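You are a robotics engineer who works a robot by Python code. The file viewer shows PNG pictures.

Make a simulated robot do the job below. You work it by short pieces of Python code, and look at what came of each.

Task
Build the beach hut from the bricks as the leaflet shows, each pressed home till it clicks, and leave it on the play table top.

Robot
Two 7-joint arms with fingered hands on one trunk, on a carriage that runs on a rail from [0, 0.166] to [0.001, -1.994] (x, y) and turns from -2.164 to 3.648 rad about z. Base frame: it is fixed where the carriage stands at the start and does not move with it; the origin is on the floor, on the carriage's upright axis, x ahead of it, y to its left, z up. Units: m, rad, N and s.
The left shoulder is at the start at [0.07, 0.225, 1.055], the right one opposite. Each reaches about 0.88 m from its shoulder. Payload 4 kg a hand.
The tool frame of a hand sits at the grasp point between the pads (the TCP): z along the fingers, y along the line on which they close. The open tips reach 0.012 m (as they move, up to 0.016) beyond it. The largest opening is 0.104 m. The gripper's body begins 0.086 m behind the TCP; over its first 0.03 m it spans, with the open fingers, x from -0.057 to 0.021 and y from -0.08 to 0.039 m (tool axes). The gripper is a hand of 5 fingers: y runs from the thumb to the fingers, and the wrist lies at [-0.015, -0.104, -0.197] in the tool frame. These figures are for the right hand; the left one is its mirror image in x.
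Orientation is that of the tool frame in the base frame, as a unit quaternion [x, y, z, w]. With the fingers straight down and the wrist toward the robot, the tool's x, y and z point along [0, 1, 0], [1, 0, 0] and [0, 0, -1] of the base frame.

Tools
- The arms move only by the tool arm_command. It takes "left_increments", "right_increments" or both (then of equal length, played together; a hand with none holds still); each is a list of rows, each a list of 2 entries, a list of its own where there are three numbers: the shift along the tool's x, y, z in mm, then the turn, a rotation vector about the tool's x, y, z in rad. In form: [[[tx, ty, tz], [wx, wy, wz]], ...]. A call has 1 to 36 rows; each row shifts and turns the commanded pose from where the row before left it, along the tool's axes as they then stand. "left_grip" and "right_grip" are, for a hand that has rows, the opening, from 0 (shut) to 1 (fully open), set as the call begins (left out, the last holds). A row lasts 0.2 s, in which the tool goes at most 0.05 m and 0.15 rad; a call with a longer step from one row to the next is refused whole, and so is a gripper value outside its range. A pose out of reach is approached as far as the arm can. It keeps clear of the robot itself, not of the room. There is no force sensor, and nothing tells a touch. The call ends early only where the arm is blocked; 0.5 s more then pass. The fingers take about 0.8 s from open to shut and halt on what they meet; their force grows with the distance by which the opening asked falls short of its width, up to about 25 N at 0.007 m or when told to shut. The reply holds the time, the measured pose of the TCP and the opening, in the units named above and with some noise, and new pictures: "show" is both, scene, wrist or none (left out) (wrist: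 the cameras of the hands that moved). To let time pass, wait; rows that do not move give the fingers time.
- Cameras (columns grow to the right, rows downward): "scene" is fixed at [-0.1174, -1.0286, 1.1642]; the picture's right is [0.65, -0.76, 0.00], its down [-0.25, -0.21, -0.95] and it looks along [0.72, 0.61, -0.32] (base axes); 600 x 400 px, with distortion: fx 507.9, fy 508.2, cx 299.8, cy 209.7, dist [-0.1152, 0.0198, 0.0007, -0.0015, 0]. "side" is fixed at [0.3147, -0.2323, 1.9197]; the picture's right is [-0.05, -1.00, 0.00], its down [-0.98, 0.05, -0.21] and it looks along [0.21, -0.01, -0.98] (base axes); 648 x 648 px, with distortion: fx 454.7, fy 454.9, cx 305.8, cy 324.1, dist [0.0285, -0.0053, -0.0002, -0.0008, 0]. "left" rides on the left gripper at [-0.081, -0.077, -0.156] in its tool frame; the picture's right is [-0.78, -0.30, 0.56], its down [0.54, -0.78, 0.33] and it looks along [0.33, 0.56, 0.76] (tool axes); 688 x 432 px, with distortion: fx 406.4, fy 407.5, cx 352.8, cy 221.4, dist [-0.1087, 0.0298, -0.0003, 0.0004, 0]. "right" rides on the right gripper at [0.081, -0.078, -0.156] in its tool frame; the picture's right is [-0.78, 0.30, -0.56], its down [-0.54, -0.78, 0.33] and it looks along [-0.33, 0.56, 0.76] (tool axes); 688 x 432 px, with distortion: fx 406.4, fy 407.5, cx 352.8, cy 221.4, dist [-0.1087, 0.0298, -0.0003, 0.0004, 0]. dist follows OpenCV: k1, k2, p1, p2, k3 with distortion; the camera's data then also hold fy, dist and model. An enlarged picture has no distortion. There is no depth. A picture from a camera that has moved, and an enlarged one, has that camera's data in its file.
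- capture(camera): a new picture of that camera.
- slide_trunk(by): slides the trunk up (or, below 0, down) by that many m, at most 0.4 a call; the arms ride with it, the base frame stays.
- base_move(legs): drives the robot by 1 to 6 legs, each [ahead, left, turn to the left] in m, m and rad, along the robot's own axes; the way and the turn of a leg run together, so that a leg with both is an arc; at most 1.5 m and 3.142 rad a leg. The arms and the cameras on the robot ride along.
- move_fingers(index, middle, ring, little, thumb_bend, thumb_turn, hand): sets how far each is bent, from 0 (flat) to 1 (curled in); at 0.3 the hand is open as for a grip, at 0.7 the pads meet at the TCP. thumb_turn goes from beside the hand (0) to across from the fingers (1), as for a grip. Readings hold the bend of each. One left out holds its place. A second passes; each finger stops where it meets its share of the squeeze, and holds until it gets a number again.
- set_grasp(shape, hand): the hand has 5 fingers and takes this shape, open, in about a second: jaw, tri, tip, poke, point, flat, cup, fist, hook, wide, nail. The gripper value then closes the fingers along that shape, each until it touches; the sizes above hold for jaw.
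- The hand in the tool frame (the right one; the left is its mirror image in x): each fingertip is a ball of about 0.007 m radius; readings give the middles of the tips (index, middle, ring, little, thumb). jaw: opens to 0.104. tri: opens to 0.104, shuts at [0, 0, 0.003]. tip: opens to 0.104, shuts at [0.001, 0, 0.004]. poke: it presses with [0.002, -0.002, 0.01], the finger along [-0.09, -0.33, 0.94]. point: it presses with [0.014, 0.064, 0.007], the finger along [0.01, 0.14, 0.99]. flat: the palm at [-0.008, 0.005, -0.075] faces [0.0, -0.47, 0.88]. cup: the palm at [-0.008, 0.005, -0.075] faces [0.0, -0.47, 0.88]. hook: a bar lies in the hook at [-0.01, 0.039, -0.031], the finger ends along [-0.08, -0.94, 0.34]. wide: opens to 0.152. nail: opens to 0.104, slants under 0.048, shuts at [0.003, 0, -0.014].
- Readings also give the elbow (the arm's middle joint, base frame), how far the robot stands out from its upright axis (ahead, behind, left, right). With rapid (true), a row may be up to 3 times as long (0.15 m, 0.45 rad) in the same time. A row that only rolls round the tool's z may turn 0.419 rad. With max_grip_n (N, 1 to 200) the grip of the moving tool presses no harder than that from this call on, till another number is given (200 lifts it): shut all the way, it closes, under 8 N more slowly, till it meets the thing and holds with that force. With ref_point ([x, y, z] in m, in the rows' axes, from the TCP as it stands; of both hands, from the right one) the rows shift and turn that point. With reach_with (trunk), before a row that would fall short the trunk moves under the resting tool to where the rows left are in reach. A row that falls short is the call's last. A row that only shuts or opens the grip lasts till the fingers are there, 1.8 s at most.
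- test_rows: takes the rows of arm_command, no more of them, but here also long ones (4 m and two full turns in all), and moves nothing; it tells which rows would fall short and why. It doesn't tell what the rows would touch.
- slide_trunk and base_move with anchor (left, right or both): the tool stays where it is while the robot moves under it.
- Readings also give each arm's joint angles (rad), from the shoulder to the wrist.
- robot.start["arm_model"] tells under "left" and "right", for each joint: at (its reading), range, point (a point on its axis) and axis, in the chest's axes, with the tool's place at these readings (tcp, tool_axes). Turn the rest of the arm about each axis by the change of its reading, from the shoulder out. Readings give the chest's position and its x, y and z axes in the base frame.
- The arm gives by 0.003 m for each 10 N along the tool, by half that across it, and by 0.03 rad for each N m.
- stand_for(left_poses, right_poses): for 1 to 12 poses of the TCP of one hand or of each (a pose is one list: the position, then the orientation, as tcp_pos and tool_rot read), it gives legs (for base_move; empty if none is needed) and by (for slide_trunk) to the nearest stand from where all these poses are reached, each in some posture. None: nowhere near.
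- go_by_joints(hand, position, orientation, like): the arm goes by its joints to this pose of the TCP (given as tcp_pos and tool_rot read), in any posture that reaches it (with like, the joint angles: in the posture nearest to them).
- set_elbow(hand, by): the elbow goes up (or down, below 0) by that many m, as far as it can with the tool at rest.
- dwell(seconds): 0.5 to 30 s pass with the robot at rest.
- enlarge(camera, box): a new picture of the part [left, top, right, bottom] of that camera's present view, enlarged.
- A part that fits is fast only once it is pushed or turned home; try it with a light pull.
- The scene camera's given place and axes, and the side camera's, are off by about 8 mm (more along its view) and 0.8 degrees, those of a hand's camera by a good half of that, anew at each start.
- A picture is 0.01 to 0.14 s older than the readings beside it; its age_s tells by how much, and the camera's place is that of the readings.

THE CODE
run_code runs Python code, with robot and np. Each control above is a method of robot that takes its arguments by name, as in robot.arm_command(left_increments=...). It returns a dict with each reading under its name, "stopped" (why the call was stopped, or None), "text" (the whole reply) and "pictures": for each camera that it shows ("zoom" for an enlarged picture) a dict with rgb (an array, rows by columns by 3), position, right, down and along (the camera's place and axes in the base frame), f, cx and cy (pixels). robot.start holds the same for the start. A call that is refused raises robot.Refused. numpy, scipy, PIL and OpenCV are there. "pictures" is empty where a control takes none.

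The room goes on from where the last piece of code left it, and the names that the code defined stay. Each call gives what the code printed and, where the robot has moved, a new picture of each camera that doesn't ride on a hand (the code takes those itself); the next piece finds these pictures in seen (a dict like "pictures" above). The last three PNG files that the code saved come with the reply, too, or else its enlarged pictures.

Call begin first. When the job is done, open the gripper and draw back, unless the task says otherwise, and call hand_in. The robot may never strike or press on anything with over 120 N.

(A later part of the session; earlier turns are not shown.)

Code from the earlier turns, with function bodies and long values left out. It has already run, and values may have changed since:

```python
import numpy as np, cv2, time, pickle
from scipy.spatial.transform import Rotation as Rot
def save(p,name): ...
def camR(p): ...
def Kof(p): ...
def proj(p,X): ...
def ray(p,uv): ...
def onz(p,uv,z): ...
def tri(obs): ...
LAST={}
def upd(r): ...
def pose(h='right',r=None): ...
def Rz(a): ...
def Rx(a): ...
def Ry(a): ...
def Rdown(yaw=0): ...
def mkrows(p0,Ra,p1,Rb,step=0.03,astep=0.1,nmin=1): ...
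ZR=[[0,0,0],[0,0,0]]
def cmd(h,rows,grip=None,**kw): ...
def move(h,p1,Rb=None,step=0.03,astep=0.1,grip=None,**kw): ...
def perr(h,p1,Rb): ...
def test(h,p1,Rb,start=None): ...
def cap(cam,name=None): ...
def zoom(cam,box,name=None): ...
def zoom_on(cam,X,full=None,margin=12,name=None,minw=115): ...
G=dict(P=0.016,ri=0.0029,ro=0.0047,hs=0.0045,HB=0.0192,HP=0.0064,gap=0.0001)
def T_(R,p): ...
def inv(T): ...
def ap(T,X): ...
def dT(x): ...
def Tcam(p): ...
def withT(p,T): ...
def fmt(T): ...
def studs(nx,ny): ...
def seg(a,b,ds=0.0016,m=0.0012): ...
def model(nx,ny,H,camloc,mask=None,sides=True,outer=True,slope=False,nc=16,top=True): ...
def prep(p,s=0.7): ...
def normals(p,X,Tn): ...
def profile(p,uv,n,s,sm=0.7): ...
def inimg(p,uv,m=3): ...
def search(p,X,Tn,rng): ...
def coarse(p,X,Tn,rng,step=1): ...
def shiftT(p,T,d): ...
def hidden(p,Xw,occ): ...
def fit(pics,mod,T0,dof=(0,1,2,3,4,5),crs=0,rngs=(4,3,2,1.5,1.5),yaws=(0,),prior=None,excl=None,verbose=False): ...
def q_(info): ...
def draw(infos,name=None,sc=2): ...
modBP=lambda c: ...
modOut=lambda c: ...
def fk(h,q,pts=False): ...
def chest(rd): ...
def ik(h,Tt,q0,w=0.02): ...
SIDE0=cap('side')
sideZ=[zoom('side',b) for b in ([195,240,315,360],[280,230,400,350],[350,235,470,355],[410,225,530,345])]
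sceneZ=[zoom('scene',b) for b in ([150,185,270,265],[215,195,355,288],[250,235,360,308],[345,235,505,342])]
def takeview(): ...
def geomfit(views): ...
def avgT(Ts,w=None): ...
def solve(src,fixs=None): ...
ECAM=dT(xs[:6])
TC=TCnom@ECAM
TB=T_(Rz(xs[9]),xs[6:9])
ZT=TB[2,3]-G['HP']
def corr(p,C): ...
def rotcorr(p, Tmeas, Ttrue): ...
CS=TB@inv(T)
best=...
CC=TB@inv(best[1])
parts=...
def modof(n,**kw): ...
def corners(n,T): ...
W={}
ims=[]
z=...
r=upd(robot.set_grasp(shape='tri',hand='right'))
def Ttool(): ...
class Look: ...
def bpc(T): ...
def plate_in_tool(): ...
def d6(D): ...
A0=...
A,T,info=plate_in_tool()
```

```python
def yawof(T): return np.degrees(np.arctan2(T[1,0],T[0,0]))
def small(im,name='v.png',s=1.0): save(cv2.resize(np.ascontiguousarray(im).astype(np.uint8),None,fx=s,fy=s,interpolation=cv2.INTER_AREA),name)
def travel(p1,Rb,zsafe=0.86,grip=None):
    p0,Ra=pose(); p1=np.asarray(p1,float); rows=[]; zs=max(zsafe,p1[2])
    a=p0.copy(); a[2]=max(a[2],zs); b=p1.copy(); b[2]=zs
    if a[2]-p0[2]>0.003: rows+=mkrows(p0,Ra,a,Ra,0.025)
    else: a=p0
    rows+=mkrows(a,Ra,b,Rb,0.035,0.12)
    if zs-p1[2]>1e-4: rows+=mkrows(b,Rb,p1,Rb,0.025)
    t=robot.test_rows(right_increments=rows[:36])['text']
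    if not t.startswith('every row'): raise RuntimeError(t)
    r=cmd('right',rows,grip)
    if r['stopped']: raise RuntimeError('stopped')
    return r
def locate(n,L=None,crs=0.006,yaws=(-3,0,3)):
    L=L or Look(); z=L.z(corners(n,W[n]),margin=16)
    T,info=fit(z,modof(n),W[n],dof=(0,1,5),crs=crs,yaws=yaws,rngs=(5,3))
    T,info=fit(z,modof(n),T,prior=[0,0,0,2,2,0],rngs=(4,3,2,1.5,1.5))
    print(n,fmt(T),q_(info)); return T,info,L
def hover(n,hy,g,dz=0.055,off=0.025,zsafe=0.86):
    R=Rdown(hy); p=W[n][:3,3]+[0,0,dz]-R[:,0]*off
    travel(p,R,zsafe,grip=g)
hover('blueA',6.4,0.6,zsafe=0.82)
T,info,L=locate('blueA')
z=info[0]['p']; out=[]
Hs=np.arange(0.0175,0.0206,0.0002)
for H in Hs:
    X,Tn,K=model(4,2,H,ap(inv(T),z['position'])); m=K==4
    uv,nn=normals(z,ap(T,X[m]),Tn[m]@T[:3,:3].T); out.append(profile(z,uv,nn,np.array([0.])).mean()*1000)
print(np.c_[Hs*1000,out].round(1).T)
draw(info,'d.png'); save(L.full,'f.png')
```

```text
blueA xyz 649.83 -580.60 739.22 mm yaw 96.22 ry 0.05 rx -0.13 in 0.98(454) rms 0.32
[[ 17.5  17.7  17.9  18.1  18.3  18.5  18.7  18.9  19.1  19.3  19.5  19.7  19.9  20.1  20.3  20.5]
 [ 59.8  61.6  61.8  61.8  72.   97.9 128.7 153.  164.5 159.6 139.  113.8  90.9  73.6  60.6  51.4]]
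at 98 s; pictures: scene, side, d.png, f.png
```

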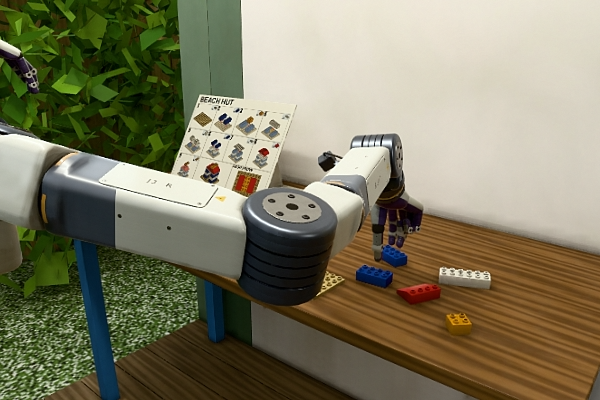

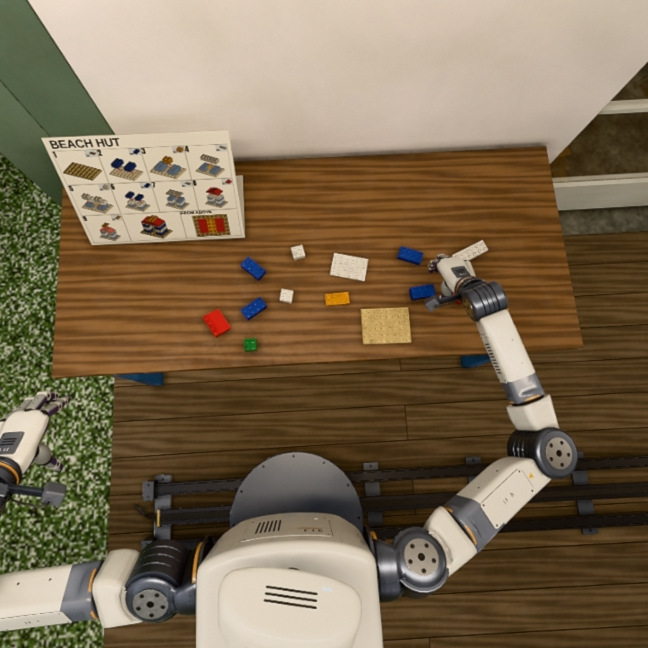

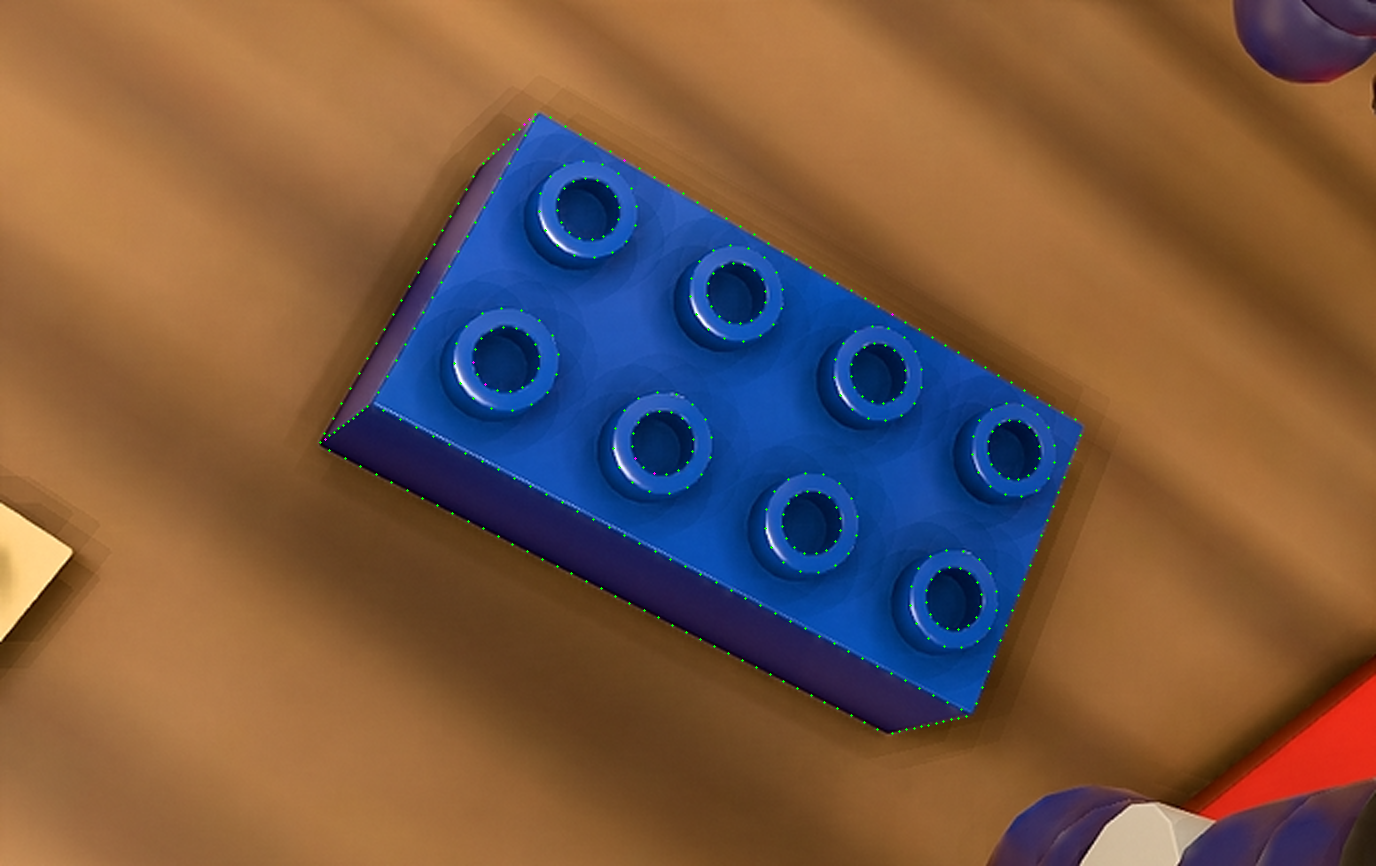

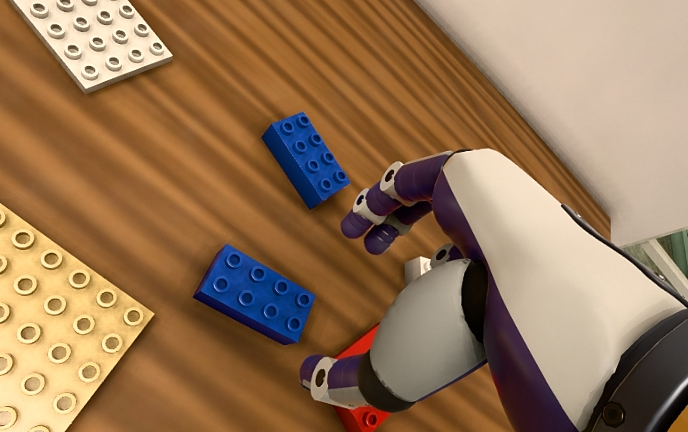

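```python
def via(Tfrom,Ts,steps,grip=None,**kw):
    rows=[];A=Tfrom
    for B,s in zip(Ts,steps):
        rows+=mkrows(A[:3,3],A[:3,:3],B[:3,3],B[:3,:3],s,0.08); A=B
    r=cmd('right',rows,grip,**kw)
    if r['stopped']: raise RuntimeError('stopped')
    return r
def up(T,dz):
    T=T.copy(); T[2,3]+=dz; return T
def tips(): return (np.array(LAST['right_fingertips'])[[0,1,4]]*1000).round(1).tolist()
def inhand(n,Th,L=None,crs=0.003,yaws=(-3,0,3)):
    L=L or Look(); T0=L.Tt@Th; z=L.z(corners(n,T0),margin=12)
    T,info=fit(z,modof(n),T0,crs=crs,yaws=yaws,rngs=(8,6,4,3,2,1.5,1.5))
    return inv(L.Tt)@T,T,info,L
def grasp(n,T,L,dyaw,gopen,dz=-0.0022,off=(0,0),close=0.0,**kw):
    Tg=T_(Rdown(yawof(T)+dyaw),T[:3,3]+[0,0,dz]); Tg[:3,3]+=T[:3,0]*off[0]+T[:3,1]*off[1]
    via(L.Tt,[up(Tg,0.03),up(Tg,0.008),Tg],[0.02,0.01,0.004],grip=gopen)
    Th,T2,info,L2=inhand(n,inv(Tg)@T,crs=0.002,yaws=(0,)); print('before closing',d6(inv(Tg)@T@inv(Th)),q_(info))
    return Tg,Th,L2
W['blueA']=T
Tg,Th,L=grasp('blueA',T,L,-90,0.5)
r=cmd('right',[ZR]*2,grip=0.0); print(r['right_finger_gap'],tips())
Th1,T1,info,L=inhand('blueA',Th); print('closed',fmt(T1),d6(Th1@inv(Th)),q_(info))
cmd('right',[[[0,0,-5],[0,0,0]]]*2+[[[0,0,-15],[0,0,0]]]*2)
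Th2,T2,info,L=inhand('blueA',Th1); print('lifted',fmt(T2),d6(Th2@inv(Th)),q_(info),LAST['right_finger_gap'],tips())
small(np.hstack([draw(info,sc=1),L.full['rgb']]))
```

```text
before closing [-0.75 -0.39  0.1  -0.01 -0.01 -0.06] in 0.79(366) rms 0.28
0.0238 [[8.1, 18.8, 3.9], [-9.7, 17.9, 4.6], [-0.3, -22.1, 3.1]]
closed xyz 647.80 -581.23 739.99 mm yaw 94.50 ry 0.78 rx -0.17 [-0.32 -1.24 -0.35  0.03 -0.52  1.63] in 0.71(330) rms 0.31
lifted xyz 648.82 -581.04 778.42 mm yaw 97.63 ry 0.52 rx 0.06 [-0.7  -1.38 -0.35  0.21 -0.28 -1.48] in 0.73(337) rms 0.31 0.0227 [[8.6, 17.9, 4.0], [-9.9, 18.4, 3.7], [-0.8, -22.0, 2.6]]
Traceback (most recent call last):
  File "code23", line 27, in <module>
    small(np.hstack([draw(info,sc=1),L.full['rgb']]))
          ~~~~~~~~~^^^^^^^^^^^^^^^^^^^^^^^^^^^^^^^^^
ValueError: all the input array dimensions except for the concatenation axis must match exactly, but along dimension 0, the array at index 0 has size 433 and the array at index 1 has size 432
at 103 s; pictures: scene, side, 251_zoom.png, 254_zoom.png, 257_zoom.png
```

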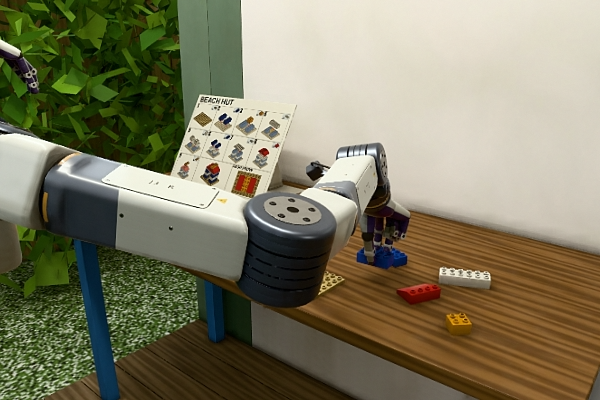

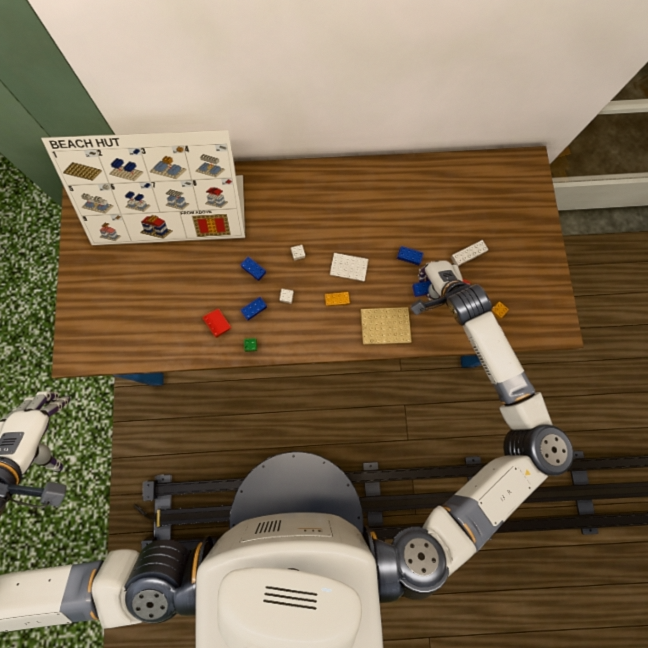

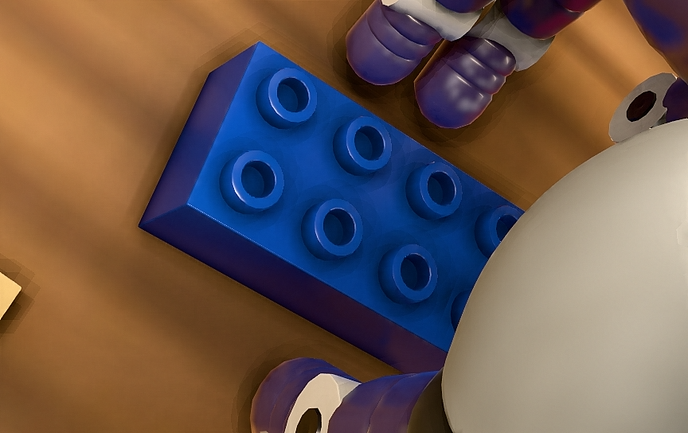

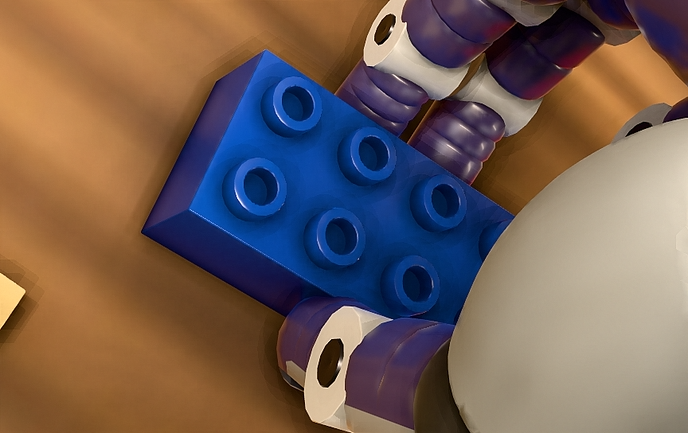

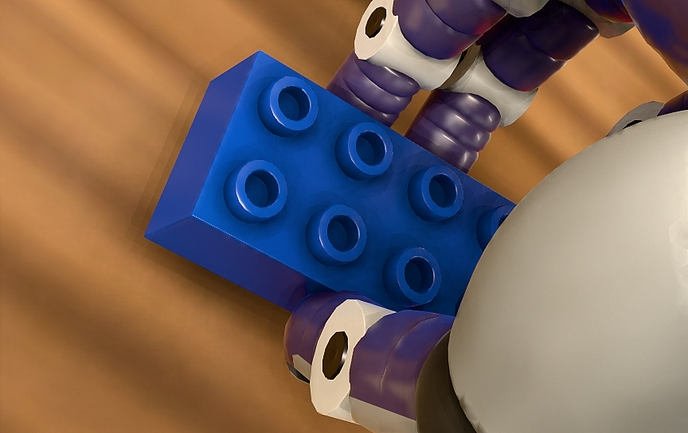

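```python
def hs_(*ims):
    h=min(i.shape[0] for i in ims); return np.hstack([i[:h] for i in ims])
def planes(n):
    nx,ny,hk,sl=parts[n][:4]; a=nx*.008-0.0004;b=ny*.008-0.0004;H=G[hk]
    P=[([1,0,0],a),([-1,0,0],a),([0,1,0],b),([0,-1,0],b),([0,0,1],-0.0002),([0,0,-1],H-0.0002)]
    if sl:
        x1=-nx*.008+.016; k=(H-G.get('lip',0.0034))/0.032; nn=np.array([k,0,1])/np.hypot(k,1); P.append((nn,nn@[x1,0,-0.0003]))
    return np.array([p[0] for p in P],float),np.array([p[1] for p in P])
def hid(X,cam,occ):
    bad=np.zeros(len(X),bool)
    for n,T in occ:
        N,d=planes(n); Ti=inv(T); A=ap(Ti,X); D=ap(Ti,cam)-A
        den=D@N.T; den[np.abs(den)<1e-12]=1e-12; t=(d-A@N.T)/den
        tn=np.where(den<0,t,-1e9).max(1); tf=np.where(den>0,t,1e9).min(1)
        bad|=(tn<tf)&(tf>0)&(tn<1)
    return bad
parts['base']=(6,8,'HP',0,None,0)
BUILT={'base':np.eye(4)}
def modS(extra=(),only=None):
    def f(cam):
        Xs=[];Ts=[];Ks=[]; occ=[(n,T) for n,T in BUILT.items()]+list(extra)
        for n,T in BUILT.items():
            if only is not None and n not in only: continue
            X,Tn,K=modof(n)(ap(inv(T),cam)); X=ap(T,X); Tn=Tn@T[:3,:3].T
            k=~hid(X,cam,[o for o in occ if o[0]!=n]); Xs.append(X[k]);Ts.append(Tn[k]);Ks.append(K[k])
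        return np.vstack(Xs),np.vstack(Ts),np.concatenate(Ks)
    return f
def allc(T): return np.vstack([corners(n,T@B) for n,B in BUILT.items()])
def seeS(L,extra_w=(),crs=0.003,only=None):
    global TB
    z=L.z(allc(TB),margin=6); ex=[(n,inv(TB)@T) for n,T in extra_w]
    T,info=fit(z,modS(ex,only),TB,crs=crs,rngs=(4,3,2,1.5,1.5))
    return T,info
HB=G['HB'];HP=G['HP']
def slot(x,y,z,yaw=0): return T_(Rz(yaw),[x,y,z])
def measure(n,S,show=None,crs=0.003):
    """pose of held part n against its slot S on the hut"""
    global TH,TBm,LL,TB
    TH,T,info,L=inhand(n,TH,crs=0.002,yaws=(-2,0,2))
    TBm,i2=seeS(L,[(n,T)],crs); LL=L
    E=inv(TBm@S)@T; e=np.r_[S[:3,:3]@E[:3,3]*1000,S[:3,:3]@np.degrees(Rot.from_matrix(E[:3,:3]).as_rotvec())].round(2)
    print('off',e,'| hand',TH[:3,3].round(4)*1000,'| plate',(TBm[:3,3]*1000).round(1),round(yawof(TBm),2),'|',q_(info),q_(i2))
    if i2[0]['good'].sum()>250: TB=T_(Rz(yawof(TBm)),[*TBm[:2,3],TB[2,3]])
    if show: small(hs_(draw(info,sc=1),draw(i2,sc=1)),show)
    return e
def goto_slot(S,dz,step=0.006,**kw):
    Tt=TBm@up(S,dz)@inv(TH); return via(LL.Tt,[Tt],[step],**kw)
TH=Th2; n='blueA'; S=slot(0,-0.032,HB,180)
Tt=TB@up(S,0.03)@inv(TH); print(fmt(Tt))
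travel(Tt[:3,3],Tt[:3,:3],zsafe=0.80)
e=measure(n,S,'v.png'); print(LAST['right_joint angles'],LAST['right_elbow'])
```

```text
xyz 562.68 -505.31 773.14 mm yaw 177.44 ry -0.32 rx 179.91
off [-1.81 -0.3  31.07 -0.27  0.22 -1.83] | hand [ 0.9 -0.6 -2.5] | plate [ 563.6 -474.3  727.2] -1.13 | in 0.68(315) rms 0.38 in 0.76(1135) rms 0.28
[1.107, 0.946, -1.025, 1.344, 1.887, -1.44, -1.227] [0.2629, -0.6927, 0.9463]
at 106 s; pictures: scene, side, v.png
```

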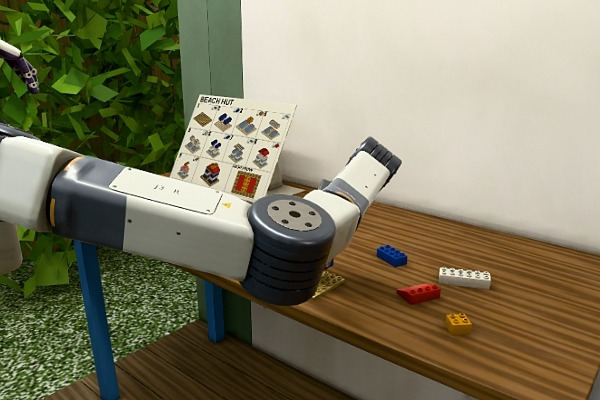

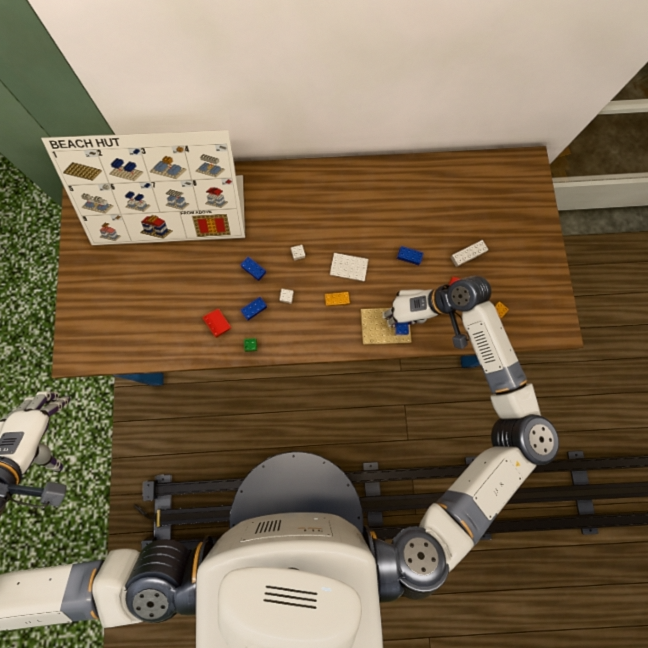

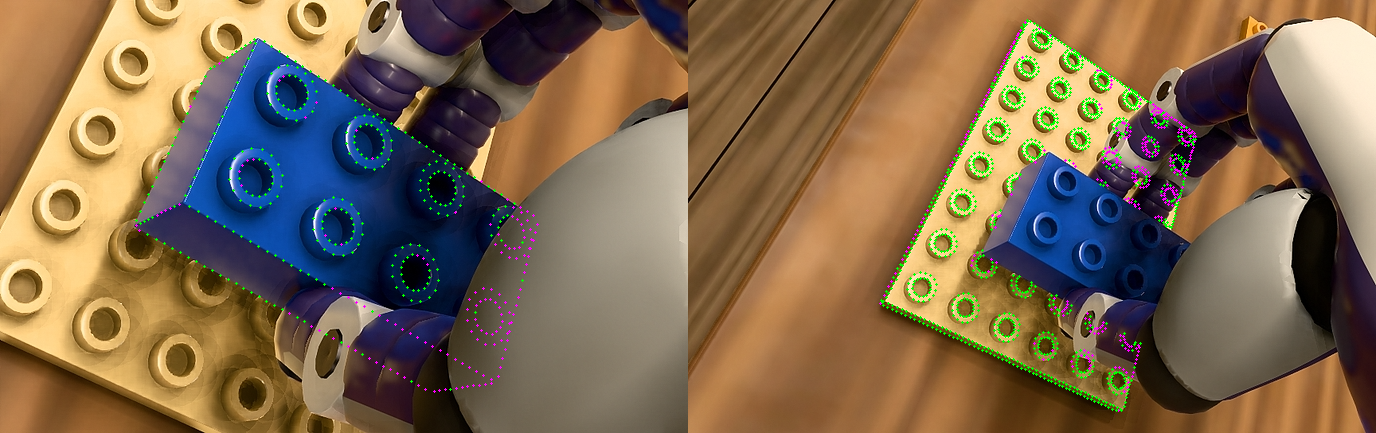

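```python
for i in range(3):
    upd(robot.dwell(seconds=0.5)); e=measure(n,S)
for dz in (0.012,0.007,0.007):
    goto_slot(S,dz); e=measure(n,S,'v.png')
print(tips(),LAST['right_finger_gap'])
```

```text
off [-1.76 -0.38 30.84 -0.35  0.21 -1.93] | hand [ 0.9 -0.6 -2.5] | plate [ 563.7 -474.4  727.2] -1.09 | in 0.70(326) rms 0.36 in 0.79(1166) rms 0.28
off [-1.75 -0.25 30.75 -0.3   0.23 -1.88] | hand [ 0.9 -0.6 -2.5] | plate [ 563.6 -474.4  727.2] -1.1 | in 0.68(316) rms 0.34 in 0.79(1165) rms 0.29
off [-1.74 -0.29 30.87 -0.36  0.22 -1.9 ] | hand [ 0.9 -0.6 -2.5] | plate [ 563.7 -474.3  727.2] -1.1 | in 0.69(319) rms 0.35 in 0.77(1142) rms 0.28
off [ 0.5   0.08 11.91  0.25 -0.16  0.46] | hand [ 0.8 -0.7 -2.5] | plate [ 564.1 -473.7  726.6] -1.15 | in 0.68(313) rms 0.35 in 0.76(1132) rms 0.28
off [-0.27 -0.69  7.76 -0.11  0.03 -0.2 ] | hand [ 0.8 -0.7 -2.5] | plate [ 563.4 -474.3  727.4] -1.16 | in 0.71(328) rms 0.40 in 0.73(1075) rms 0.28
off [ 0.26  0.9   6.   -0.1   0.08  0.29] | hand [ 0.8 -0.7 -2.5] | plate [ 564.1 -474.6  727. ] -1.15 | in 0.70(324) rms 0.40 in 0.72(1062) rms 0.28
[[7.9, 18.6, 3.9], [-9.5, 17.9, 3.4], [0.0, -21.8, 2.8]] 0.022
at 111 s; pictures: scene, side, v.png
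```

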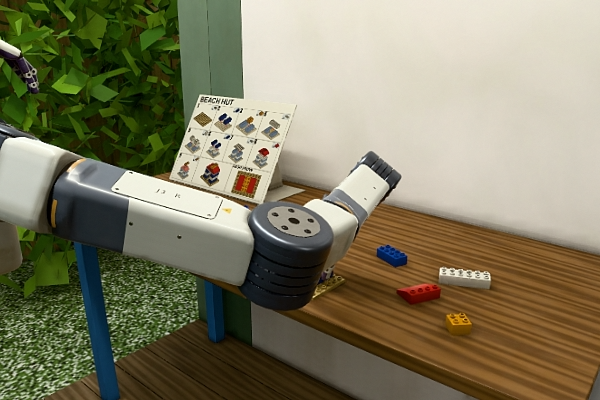

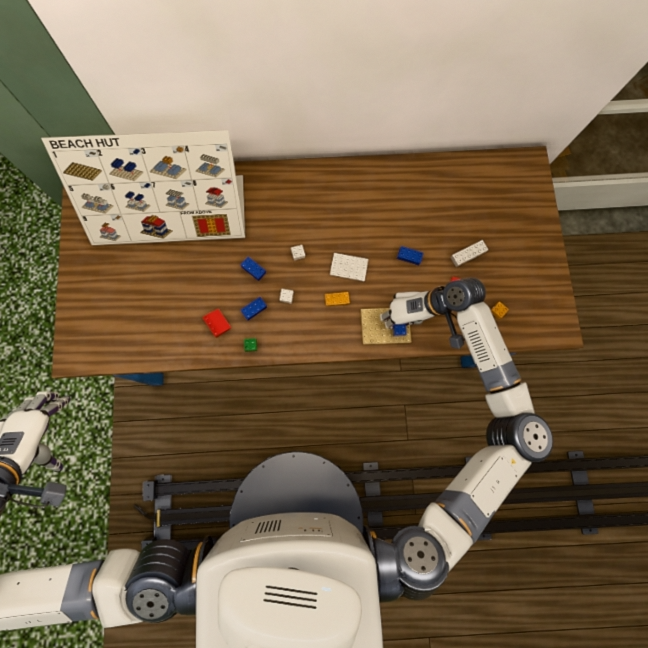

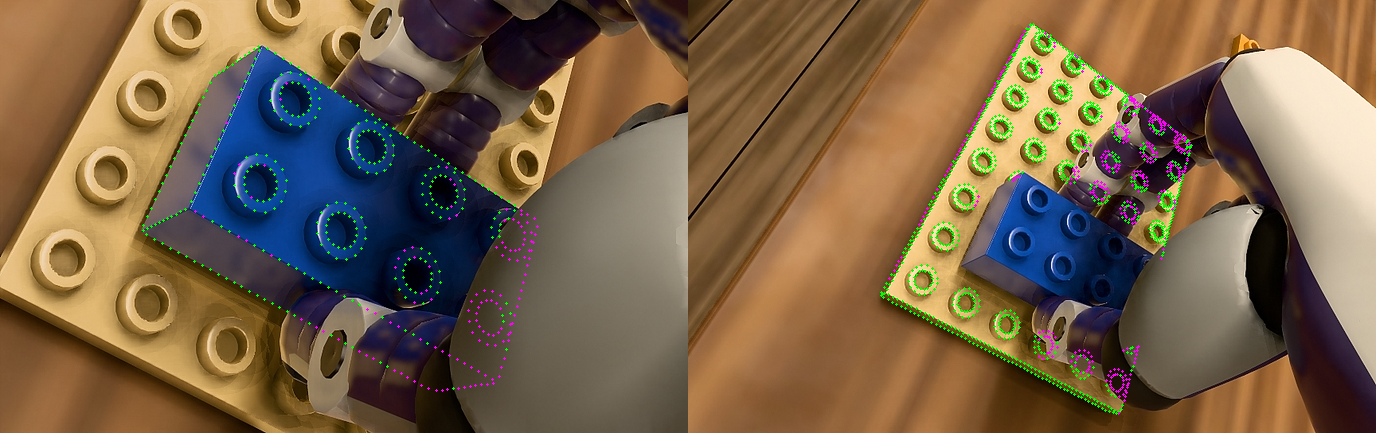

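```python
def nudge(e,dz,gain=0.6,rg=0.6,n=1,**kw):
    """shift in the hut's axes: take out a share of the sideways error, go dz mm up"""
    Rp=TBm[:3,:3]; A=LL.Tt; Bk=A@TH
    w=-np.radians(e[3:])*rg
    if np.linalg.norm(np.degrees(w))<0.15: w*=0
    dR=Rot.from_rotvec(Rp@w).as_matrix(); B2=T_(dR@Bk[:3,:3],Bk[:3,3]+Rp@np.array([-gain*e[0],-gain*e[1],dz])/1000)
    B=B2@inv(TH)
    r=cmd('right',mkrows(A[:3,3],A[:3,:3],B[:3,3],B[:3,:3],0.003,0.08,n),**kw); return r
for dz in (-1.0,-1.5,-1.5,-1.5):
    nudge(e,dz); e=measure(n,S,'v.png')
print(tips(),LAST['right_finger_gap'])
```

```text
off [ 0.43  0.4   5.17 -0.04  0.1  -0.19] | hand [ 0.8 -0.7 -2.5] | plate [ 563.4 -473.6  727.4] -1.11 | in 0.71(329) rms 0.40 in 0.71(1043) rms 0.28
off [ 0.31  0.22  4.43 -0.11  0.04 -0.24] | hand [ 0.8 -0.7 -2.5] | plate [ 563.8 -473.9  726.7] -1.09 | in 0.71(328) rms 0.40 in 0.73(1099) rms 0.28
off [ 0.4   0.27  3.14 -0.07 -0.06 -0.06] | hand [ 0.7 -0.6 -2.5] | plate [ 563.5 -474.2  726. ] -1.12 | in 0.67(309) rms 0.37 in 0.71(1090) rms 0.28
off [ 0.42  0.27  3.07 -0.04 -0.07 -0.05] | hand [ 0.7 -0.6 -2.5] | plate [ 564.3 -473.6  726.3] -1.18 | in 0.67(309) rms 0.38 in 0.72(1073) rms 0.29
[[7.9, 18.6, 3.9], [-9.5, 17.9, 3.4], [0.0, -21.8, 2.8]] 0.022
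at 113 s; pictures: scene, side, v.png
```

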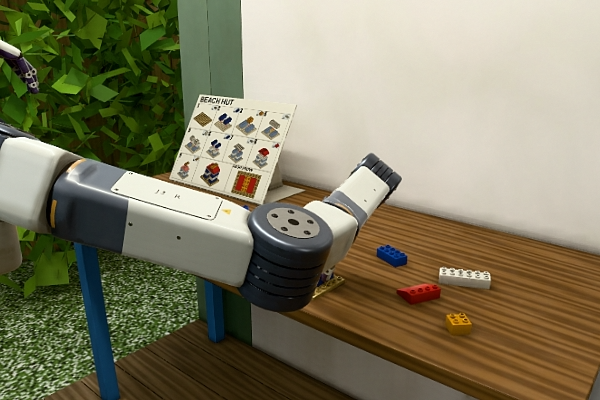

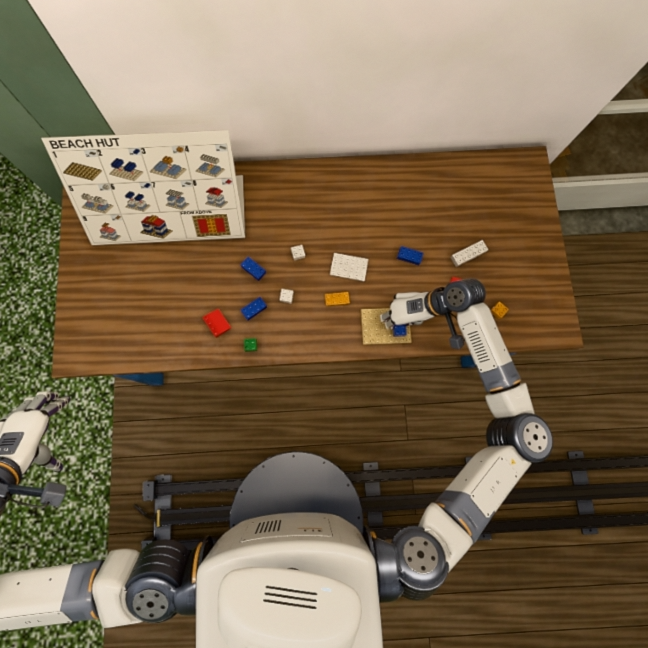

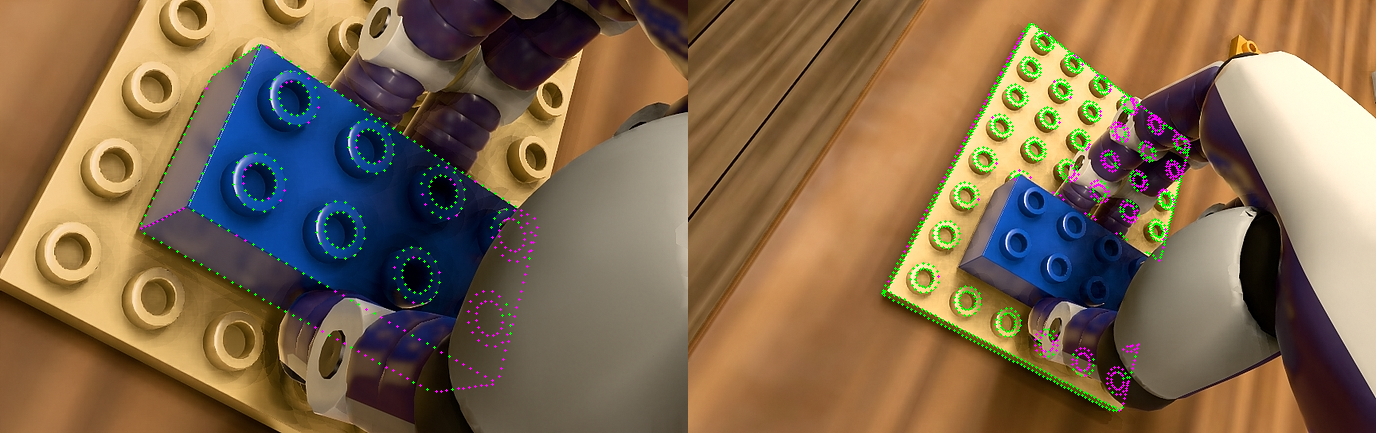

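```python
for k in range(5):
    nudge(e,-1.5,gain=0,rg=0); e=measure(n,S,'v.png')
    if e[2]<0.8: break
print(tips(),LAST['right_finger_gap'],LAST['right_tcp_pos'])
```

```text
off [ 0.38  0.26  3.04 -0.06 -0.19 -0.16] | hand [ 0.8 -0.7 -2.8] | plate [ 564.2 -473.6  726.4] -1.17 | in 0.67(312) rms 0.39 in 0.71(1100) rms 0.29
off [ 0.31  0.24  2.92 -0.03 -0.29 -0.13] | hand [ 0.6 -0.6 -3. ] | plate [ 563.  -474.   726.6] -1.14 | in 0.67(311) rms 0.38 in 0.72(1112) rms 0.29
off [ 0.39  0.35  2.77 -0.07 -0.17 -0.02] | hand [ 0.5 -0.6 -3. ] | plate [ 563.  -474.   726.6] -1.17 | in 0.67(308) rms 0.38 in 0.72(1105) rms 0.29
off [ 0.31  0.23  2.96 -0.2  -0.33 -0.18] | hand [ 0.6 -0.8 -3.3] | plate [ 563.1 -474.   726.5] -1.16 | in 0.68(315) rms 0.39 in 0.71(1090) rms 0.28
off [ 0.38  0.32  2.69 -0.13 -0.13 -0.02] | hand [ 0.5 -0.7 -3.3] | plate [ 563.2 -474.4  726.4] -1.12 | in 0.66(306) rms 0.37 in 0.71(1090) rms 0.28
[[7.9, 18.6, 3.9], [-9.5, 17.9, 3.4], [0.0, -21.8, 2.8]] 0.0222 [0.5634, -0.5057, 0.7447]
at 115 s; pictures: scene, side, v.png
```

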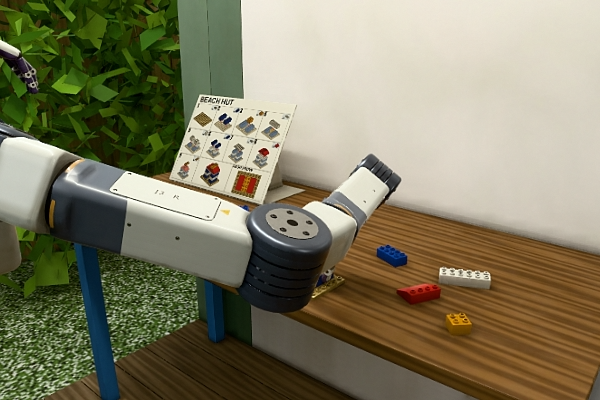

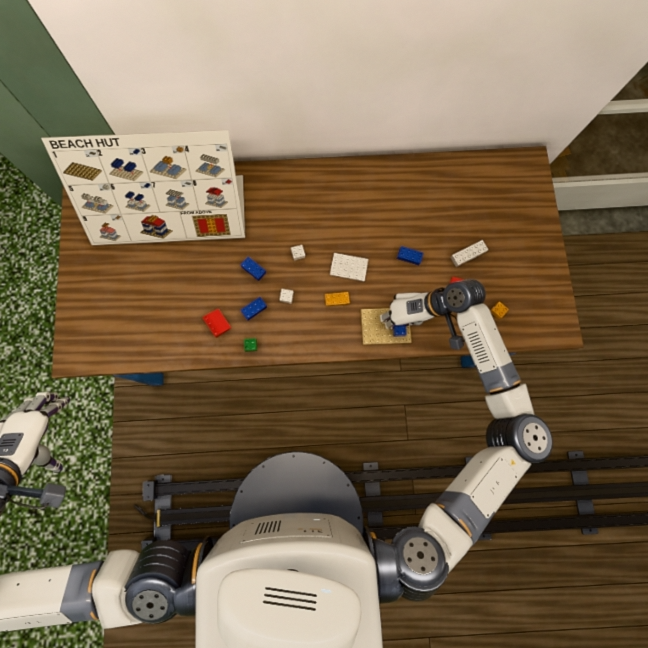

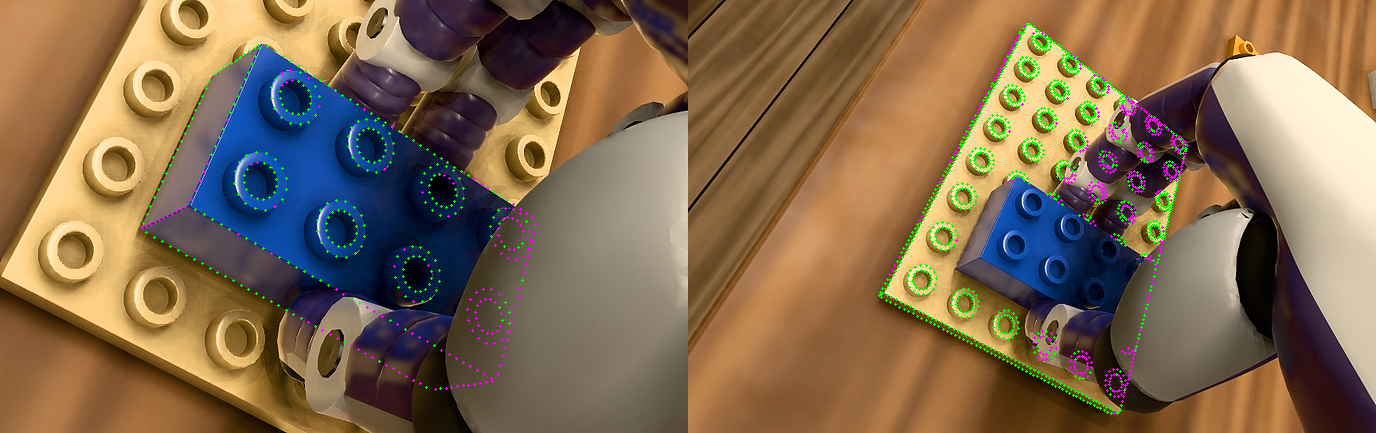

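```python
OV=9
for k in range(4):
    r=nudge(e,-1.5,gain=0,rg=0); OV+=1.5; e=measure(n,S,'v.png')
    if e[2]<0.8 or TH[2,3]<-0.0055 or r['stopped']: break
print(OV,r['text'])
```

```text
off [ 0.47  0.38  2.47 -0.05 -0.05  0.02] | hand [ 0.4 -0.7 -3.5] | plate [ 563.1 -474.2  726.5] -1.1 | in 0.66(304) rms 0.37 in 0.71(1095) rms 0.28
off [ 0.46  0.32  2.5  -0.17  0.01 -0.1 ] | hand [ 0.5 -0.8 -3.8] | plate [ 563.  -474.   726.9] -1.01 | in 0.66(307) rms 0.39 in 0.72(1093) rms 0.28
off [ 0.41  0.31  2.47 -0.16 -0.08 -0.12] | hand [ 0.7 -0.9 -3.8] | plate [ 563.  -474.   726.9] -1.04 | in 0.70(322) rms 0.38 in 0.72(1111) rms 0.29
off [ 0.45  0.16  0.44 -0.07  0.42 -0.17] | hand [ 0.8 -1.1 -4. ] | plate [ 563.6 -474.4  726.8] -1.06 | in 0.70(324) rms 0.38 in 0.71(1119) rms 0.29
15.0 t: 116.8
left_tcp_pos: [0.3274, 0.1999, 1.0621]
left_tool_rot: [0.708, 0.706, 0.001, 0.001]
left_finger_gap: 0.1036
left_shape: jaw
left_bend: [0.3, 0.3, 0.3, 0.3, 0.3, 0.97]
left_fingertips: [[-0.0055, 0.0583, 0.0028], [0.0106, 0.0593, 0.0039], [0.0285, 0.06, 0.0011], [0.0428, 0.0574, -0.0196], [-0.0002, -0.0585, 0.0012]]
left_joint angles: [2.007, 1.67, -1.072, 2.21, 1.765, -1.791, 0.567]
left_elbow: [0.0514, 0.366, 1.034]
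right_tcp_pos: [0.564, -0.5051, 0.7427]
right_tool_rot: [0.007, 1.0, 0.004, 0.001]
right_finger_gap: 0.0226
right_shape: tri
right_bend: [0.62, 0.62, 1.0, 1.0, 0.58, 1.0]
right_fingertips: [[0.0091, 0.0179, 0.003], [-0.0091, 0.0186, 0.0035], [-0.0249, -0.0037, -0.0667], [-0.0369, -0.0056, -0.0716], [0.0, -0.0218, 0.0028]]
right_joint angles: [1.052, 0.915, -1.023, 1.293, 1.871, -1.414, -1.309]
right_elbow: [0.2653, -0.6841, 0.9359]
right joints allow a turn about the tool's z of: [3.84, -1.92]
trunk travel left (down, up): [-0.531, 0.409]
robot x, y, heading: [-0.0002, -0.2017, -0.004]
stands out: [0.627, 0.228, 0.634, 2.015]
chest position: [-0.0023, -0.1987, 1.0346]
chest axes: [[1.0, -0.0014, 0.0022], [0.0014, 1.0, -0.001], [-0.0022, 0.001, 1.0]]
at 117 s; pictures: scene, side, v.png
```

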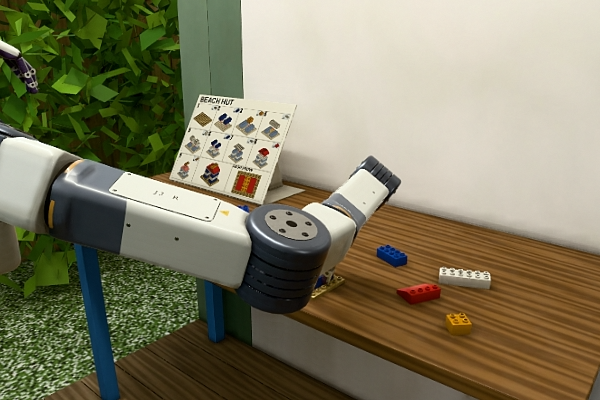

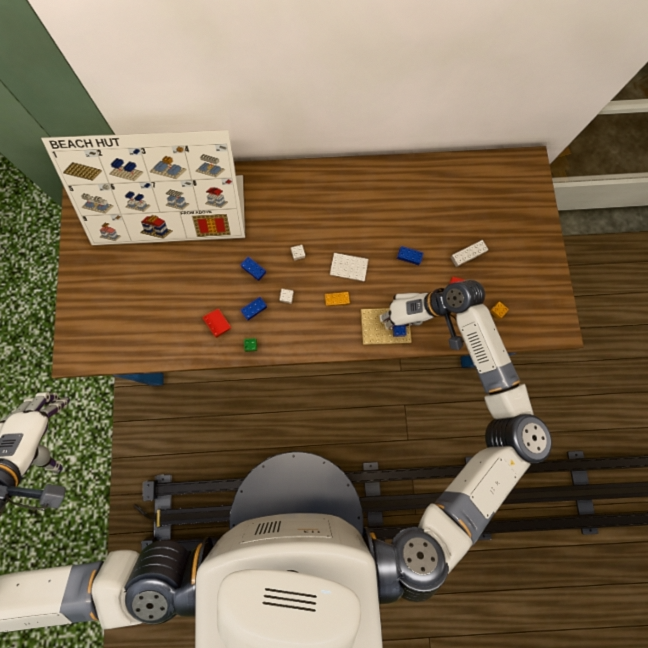

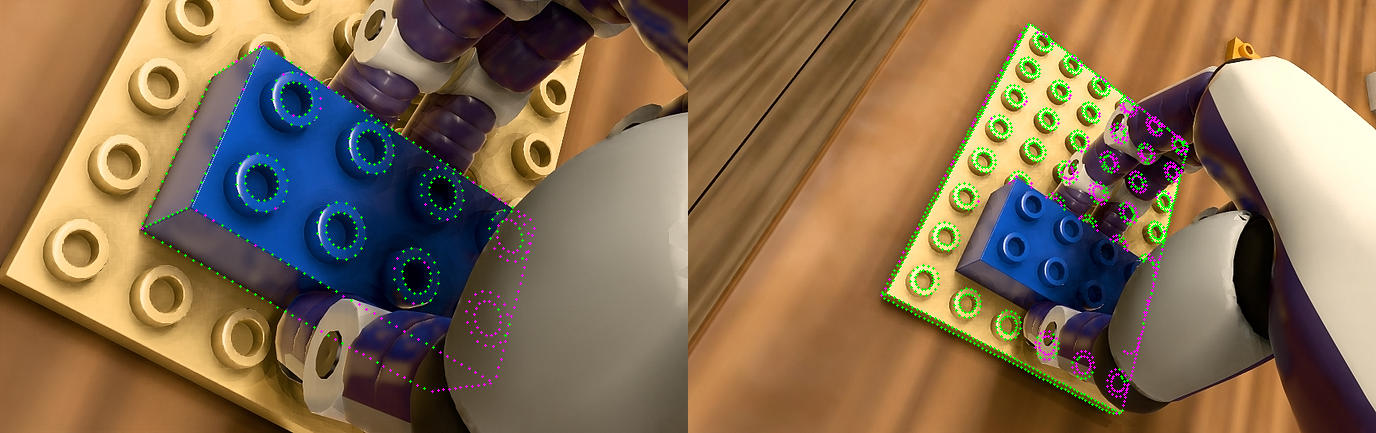

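```python
upd(robot.dwell(seconds=0.5)); e=measure(n,S)
for k in range(2):
    r=nudge(e,-1.5,gain=0,rg=0); OV+=1.5; upd(robot.dwell(seconds=0.5)); e=measure(n,S,'v.png'); print(LAST['right_tcp_pos'],LAST['chest axes'][0])
```

```text
off [ 0.44  0.14  0.44 -0.01  0.44 -0.12] | hand [ 0.8 -1.1 -4.1] | plate [ 563.6 -474.3  726.8] -1.05 | in 0.68(317) rms 0.40 in 0.73(1137) rms 0.29
off [ 0.47  0.19  0.4  -0.    0.48 -0.09] | hand [ 0.8 -1.1 -4. ] | plate [ 563.6 -474.4  726.8] -1.1 | in 0.67(311) rms 0.38 in 0.72(1124) rms 0.29
[0.5639, -0.5051, 0.7426] [1.0, -0.0014, 0.0024]
off [ 0.47  0.14  0.43 -0.05  0.5  -0.18] | hand [ 0.8 -1.1 -4.1] | plate [ 563.6 -474.4  726.7] -1.09 | in 0.71(329) rms 0.41 in 0.72(1126) rms 0.29
[0.5639, -0.5051, 0.7426] [1.0, -0.0014, 0.0026]
at 119 s; pictures: scene, side, v.png
```

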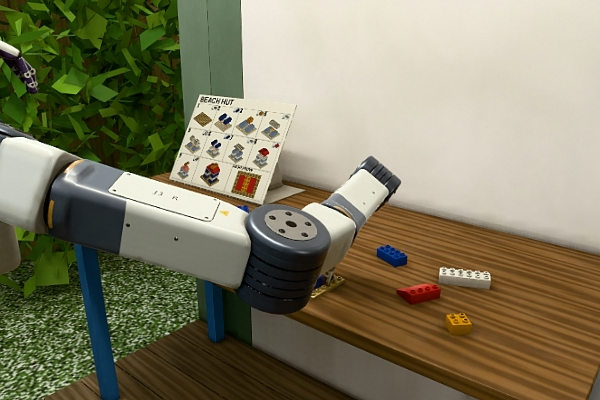

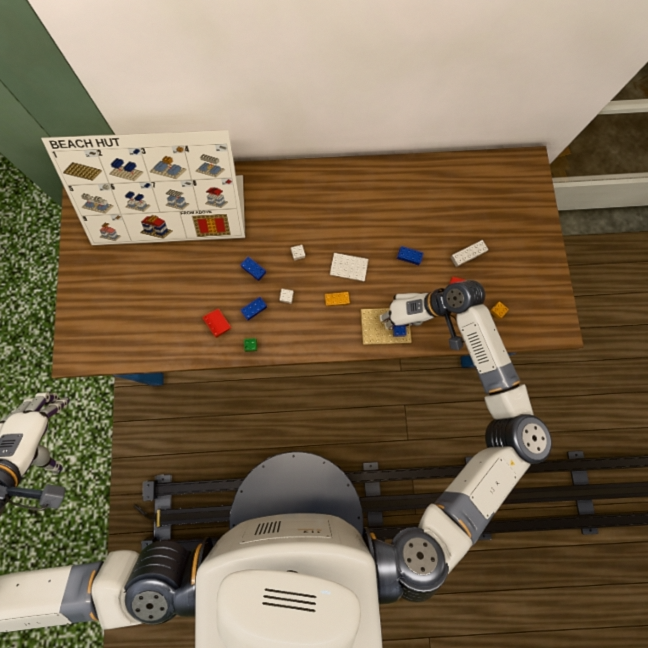

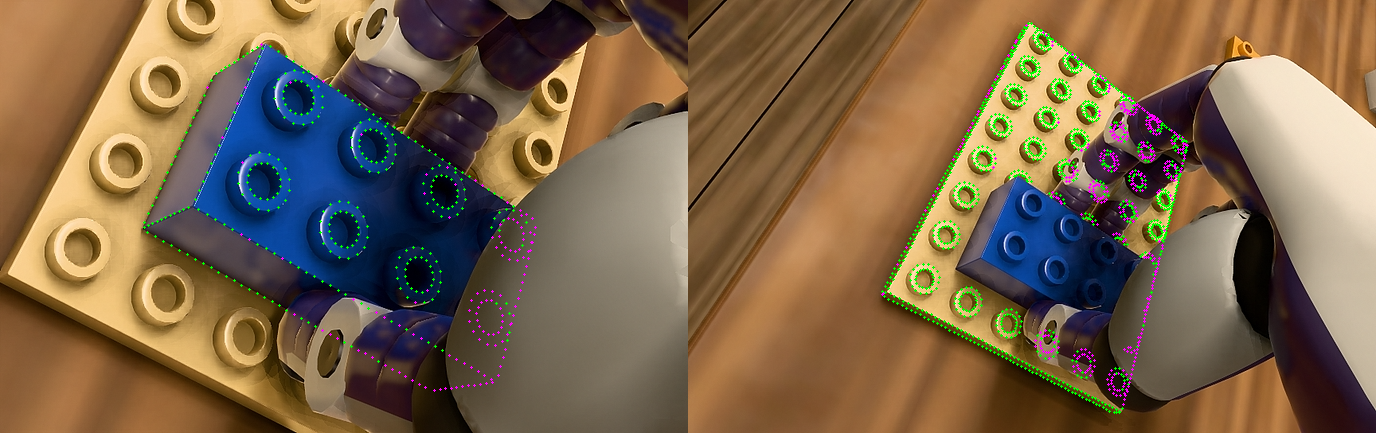

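```python
for k in range(3):
    nudge(e,4.5,gain=0,rg=0); e=measure(n,S); print(LAST['right_tcp_pos'],LAST['chest axes'][0])
cmd('right',[ZR]*2,grip=0.45)
cmd('right',[[[0,0,-8],[0,0,0]]]*2+[[[0,0,-20],[0,0,0]]]*2)
def checkpart(n,S,L=None,show=None,only=None):
    L=L or Look(); TBm,i2=seeS(L,[] if n in BUILT else [(n,TB@S)],only=only)
    z=L.z(corners(n,TBm@S),margin=12)
    occ=[(m,inv(S)@T) for m,T in BUILT.items() if m!=n]
    def md(c):
        X,Tn,K=modof(n)(c); k=~hid(X,c,occ); return X[k],Tn[k],K[k]
    T,info=fit(z,md,TBm@S,crs=0.003,rngs=(6,4,3,2,1.5,1.5))
    E=inv(TBm@S)@T; e=np.r_[S[:3,:3]@E[:3,3]*1000,S[:3,:3]@np.degrees(Rot.from_matrix(E[:3,:3]).as_rotvec())].round(2)
    print(n,'off',e,q_(info),q_(i2)); return e,z,TBm
e,z1,_=checkpart(n,S)
Rb=Rdown(10)@Rx(-28); travel((TB@S)[:3,3]-Rb@np.array([0.03,0.01,0.075]),Rb,zsafe=0.82,grip=0.8)
e,z2,_=checkpart(n,S)
travel([0.60,-0.36,0.92],Rdown(20))
z3=zoom_on('scene',corners(n,inv(CC)@TB@S),minw=110)
small(np.vstack([hs_(z1['rgb'],z2['rgb']),np.pad(z3['rgb'],((0,0),(0,776),(0,0)))]))
```

```text
off [ 0.39  0.07  0.54 -0.2   0.42 -0.18] | hand [ 0.8 -1.2 -4.1] | plate [ 563.6 -474.4  726.8] -1.05 | in 0.70(326) rms 0.40 in 0.72(1117) rms 0.28
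[0.5639, -0.5051, 0.7427] [1.0, -0.0013, 0.0019]
off [ 0.47  0.12  0.45 -0.06  0.48 -0.16] | hand [ 0.7 -1.  -3.7] | plate [ 562.3 -473.7  727.1] -1.1 | in 0.68(313) rms 0.39 in 0.71(1110) rms 0.29
[0.5639, -0.5052, 0.743] [1.0, -0.0013, 0.001]
off [ 0.49  0.17  0.36  0.    0.49 -0.15] | hand [ 0.7 -0.9 -3.2] | plate [ 562.4 -474.8  726.7] -0.99 | in 0.67(312) rms 0.39 in 0.71(1112) rms 0.28
[0.5632, -0.5057, 0.743] [1.0, -0.0013, 0.0002]
blueA off [ 0.4   0.04  0.45  0.07  0.58 -0.02] in 0.82(379) rms 0.38 in 0.83(1346) rms 0.24
blueA off [ 1.5  -0.15 -0.52 -0.06  0.47  0.06] in 0.94(387) rms 0.30 in 0.95(1476) rms 0.23
at 130 s; pictures: scene, side, v.png
```

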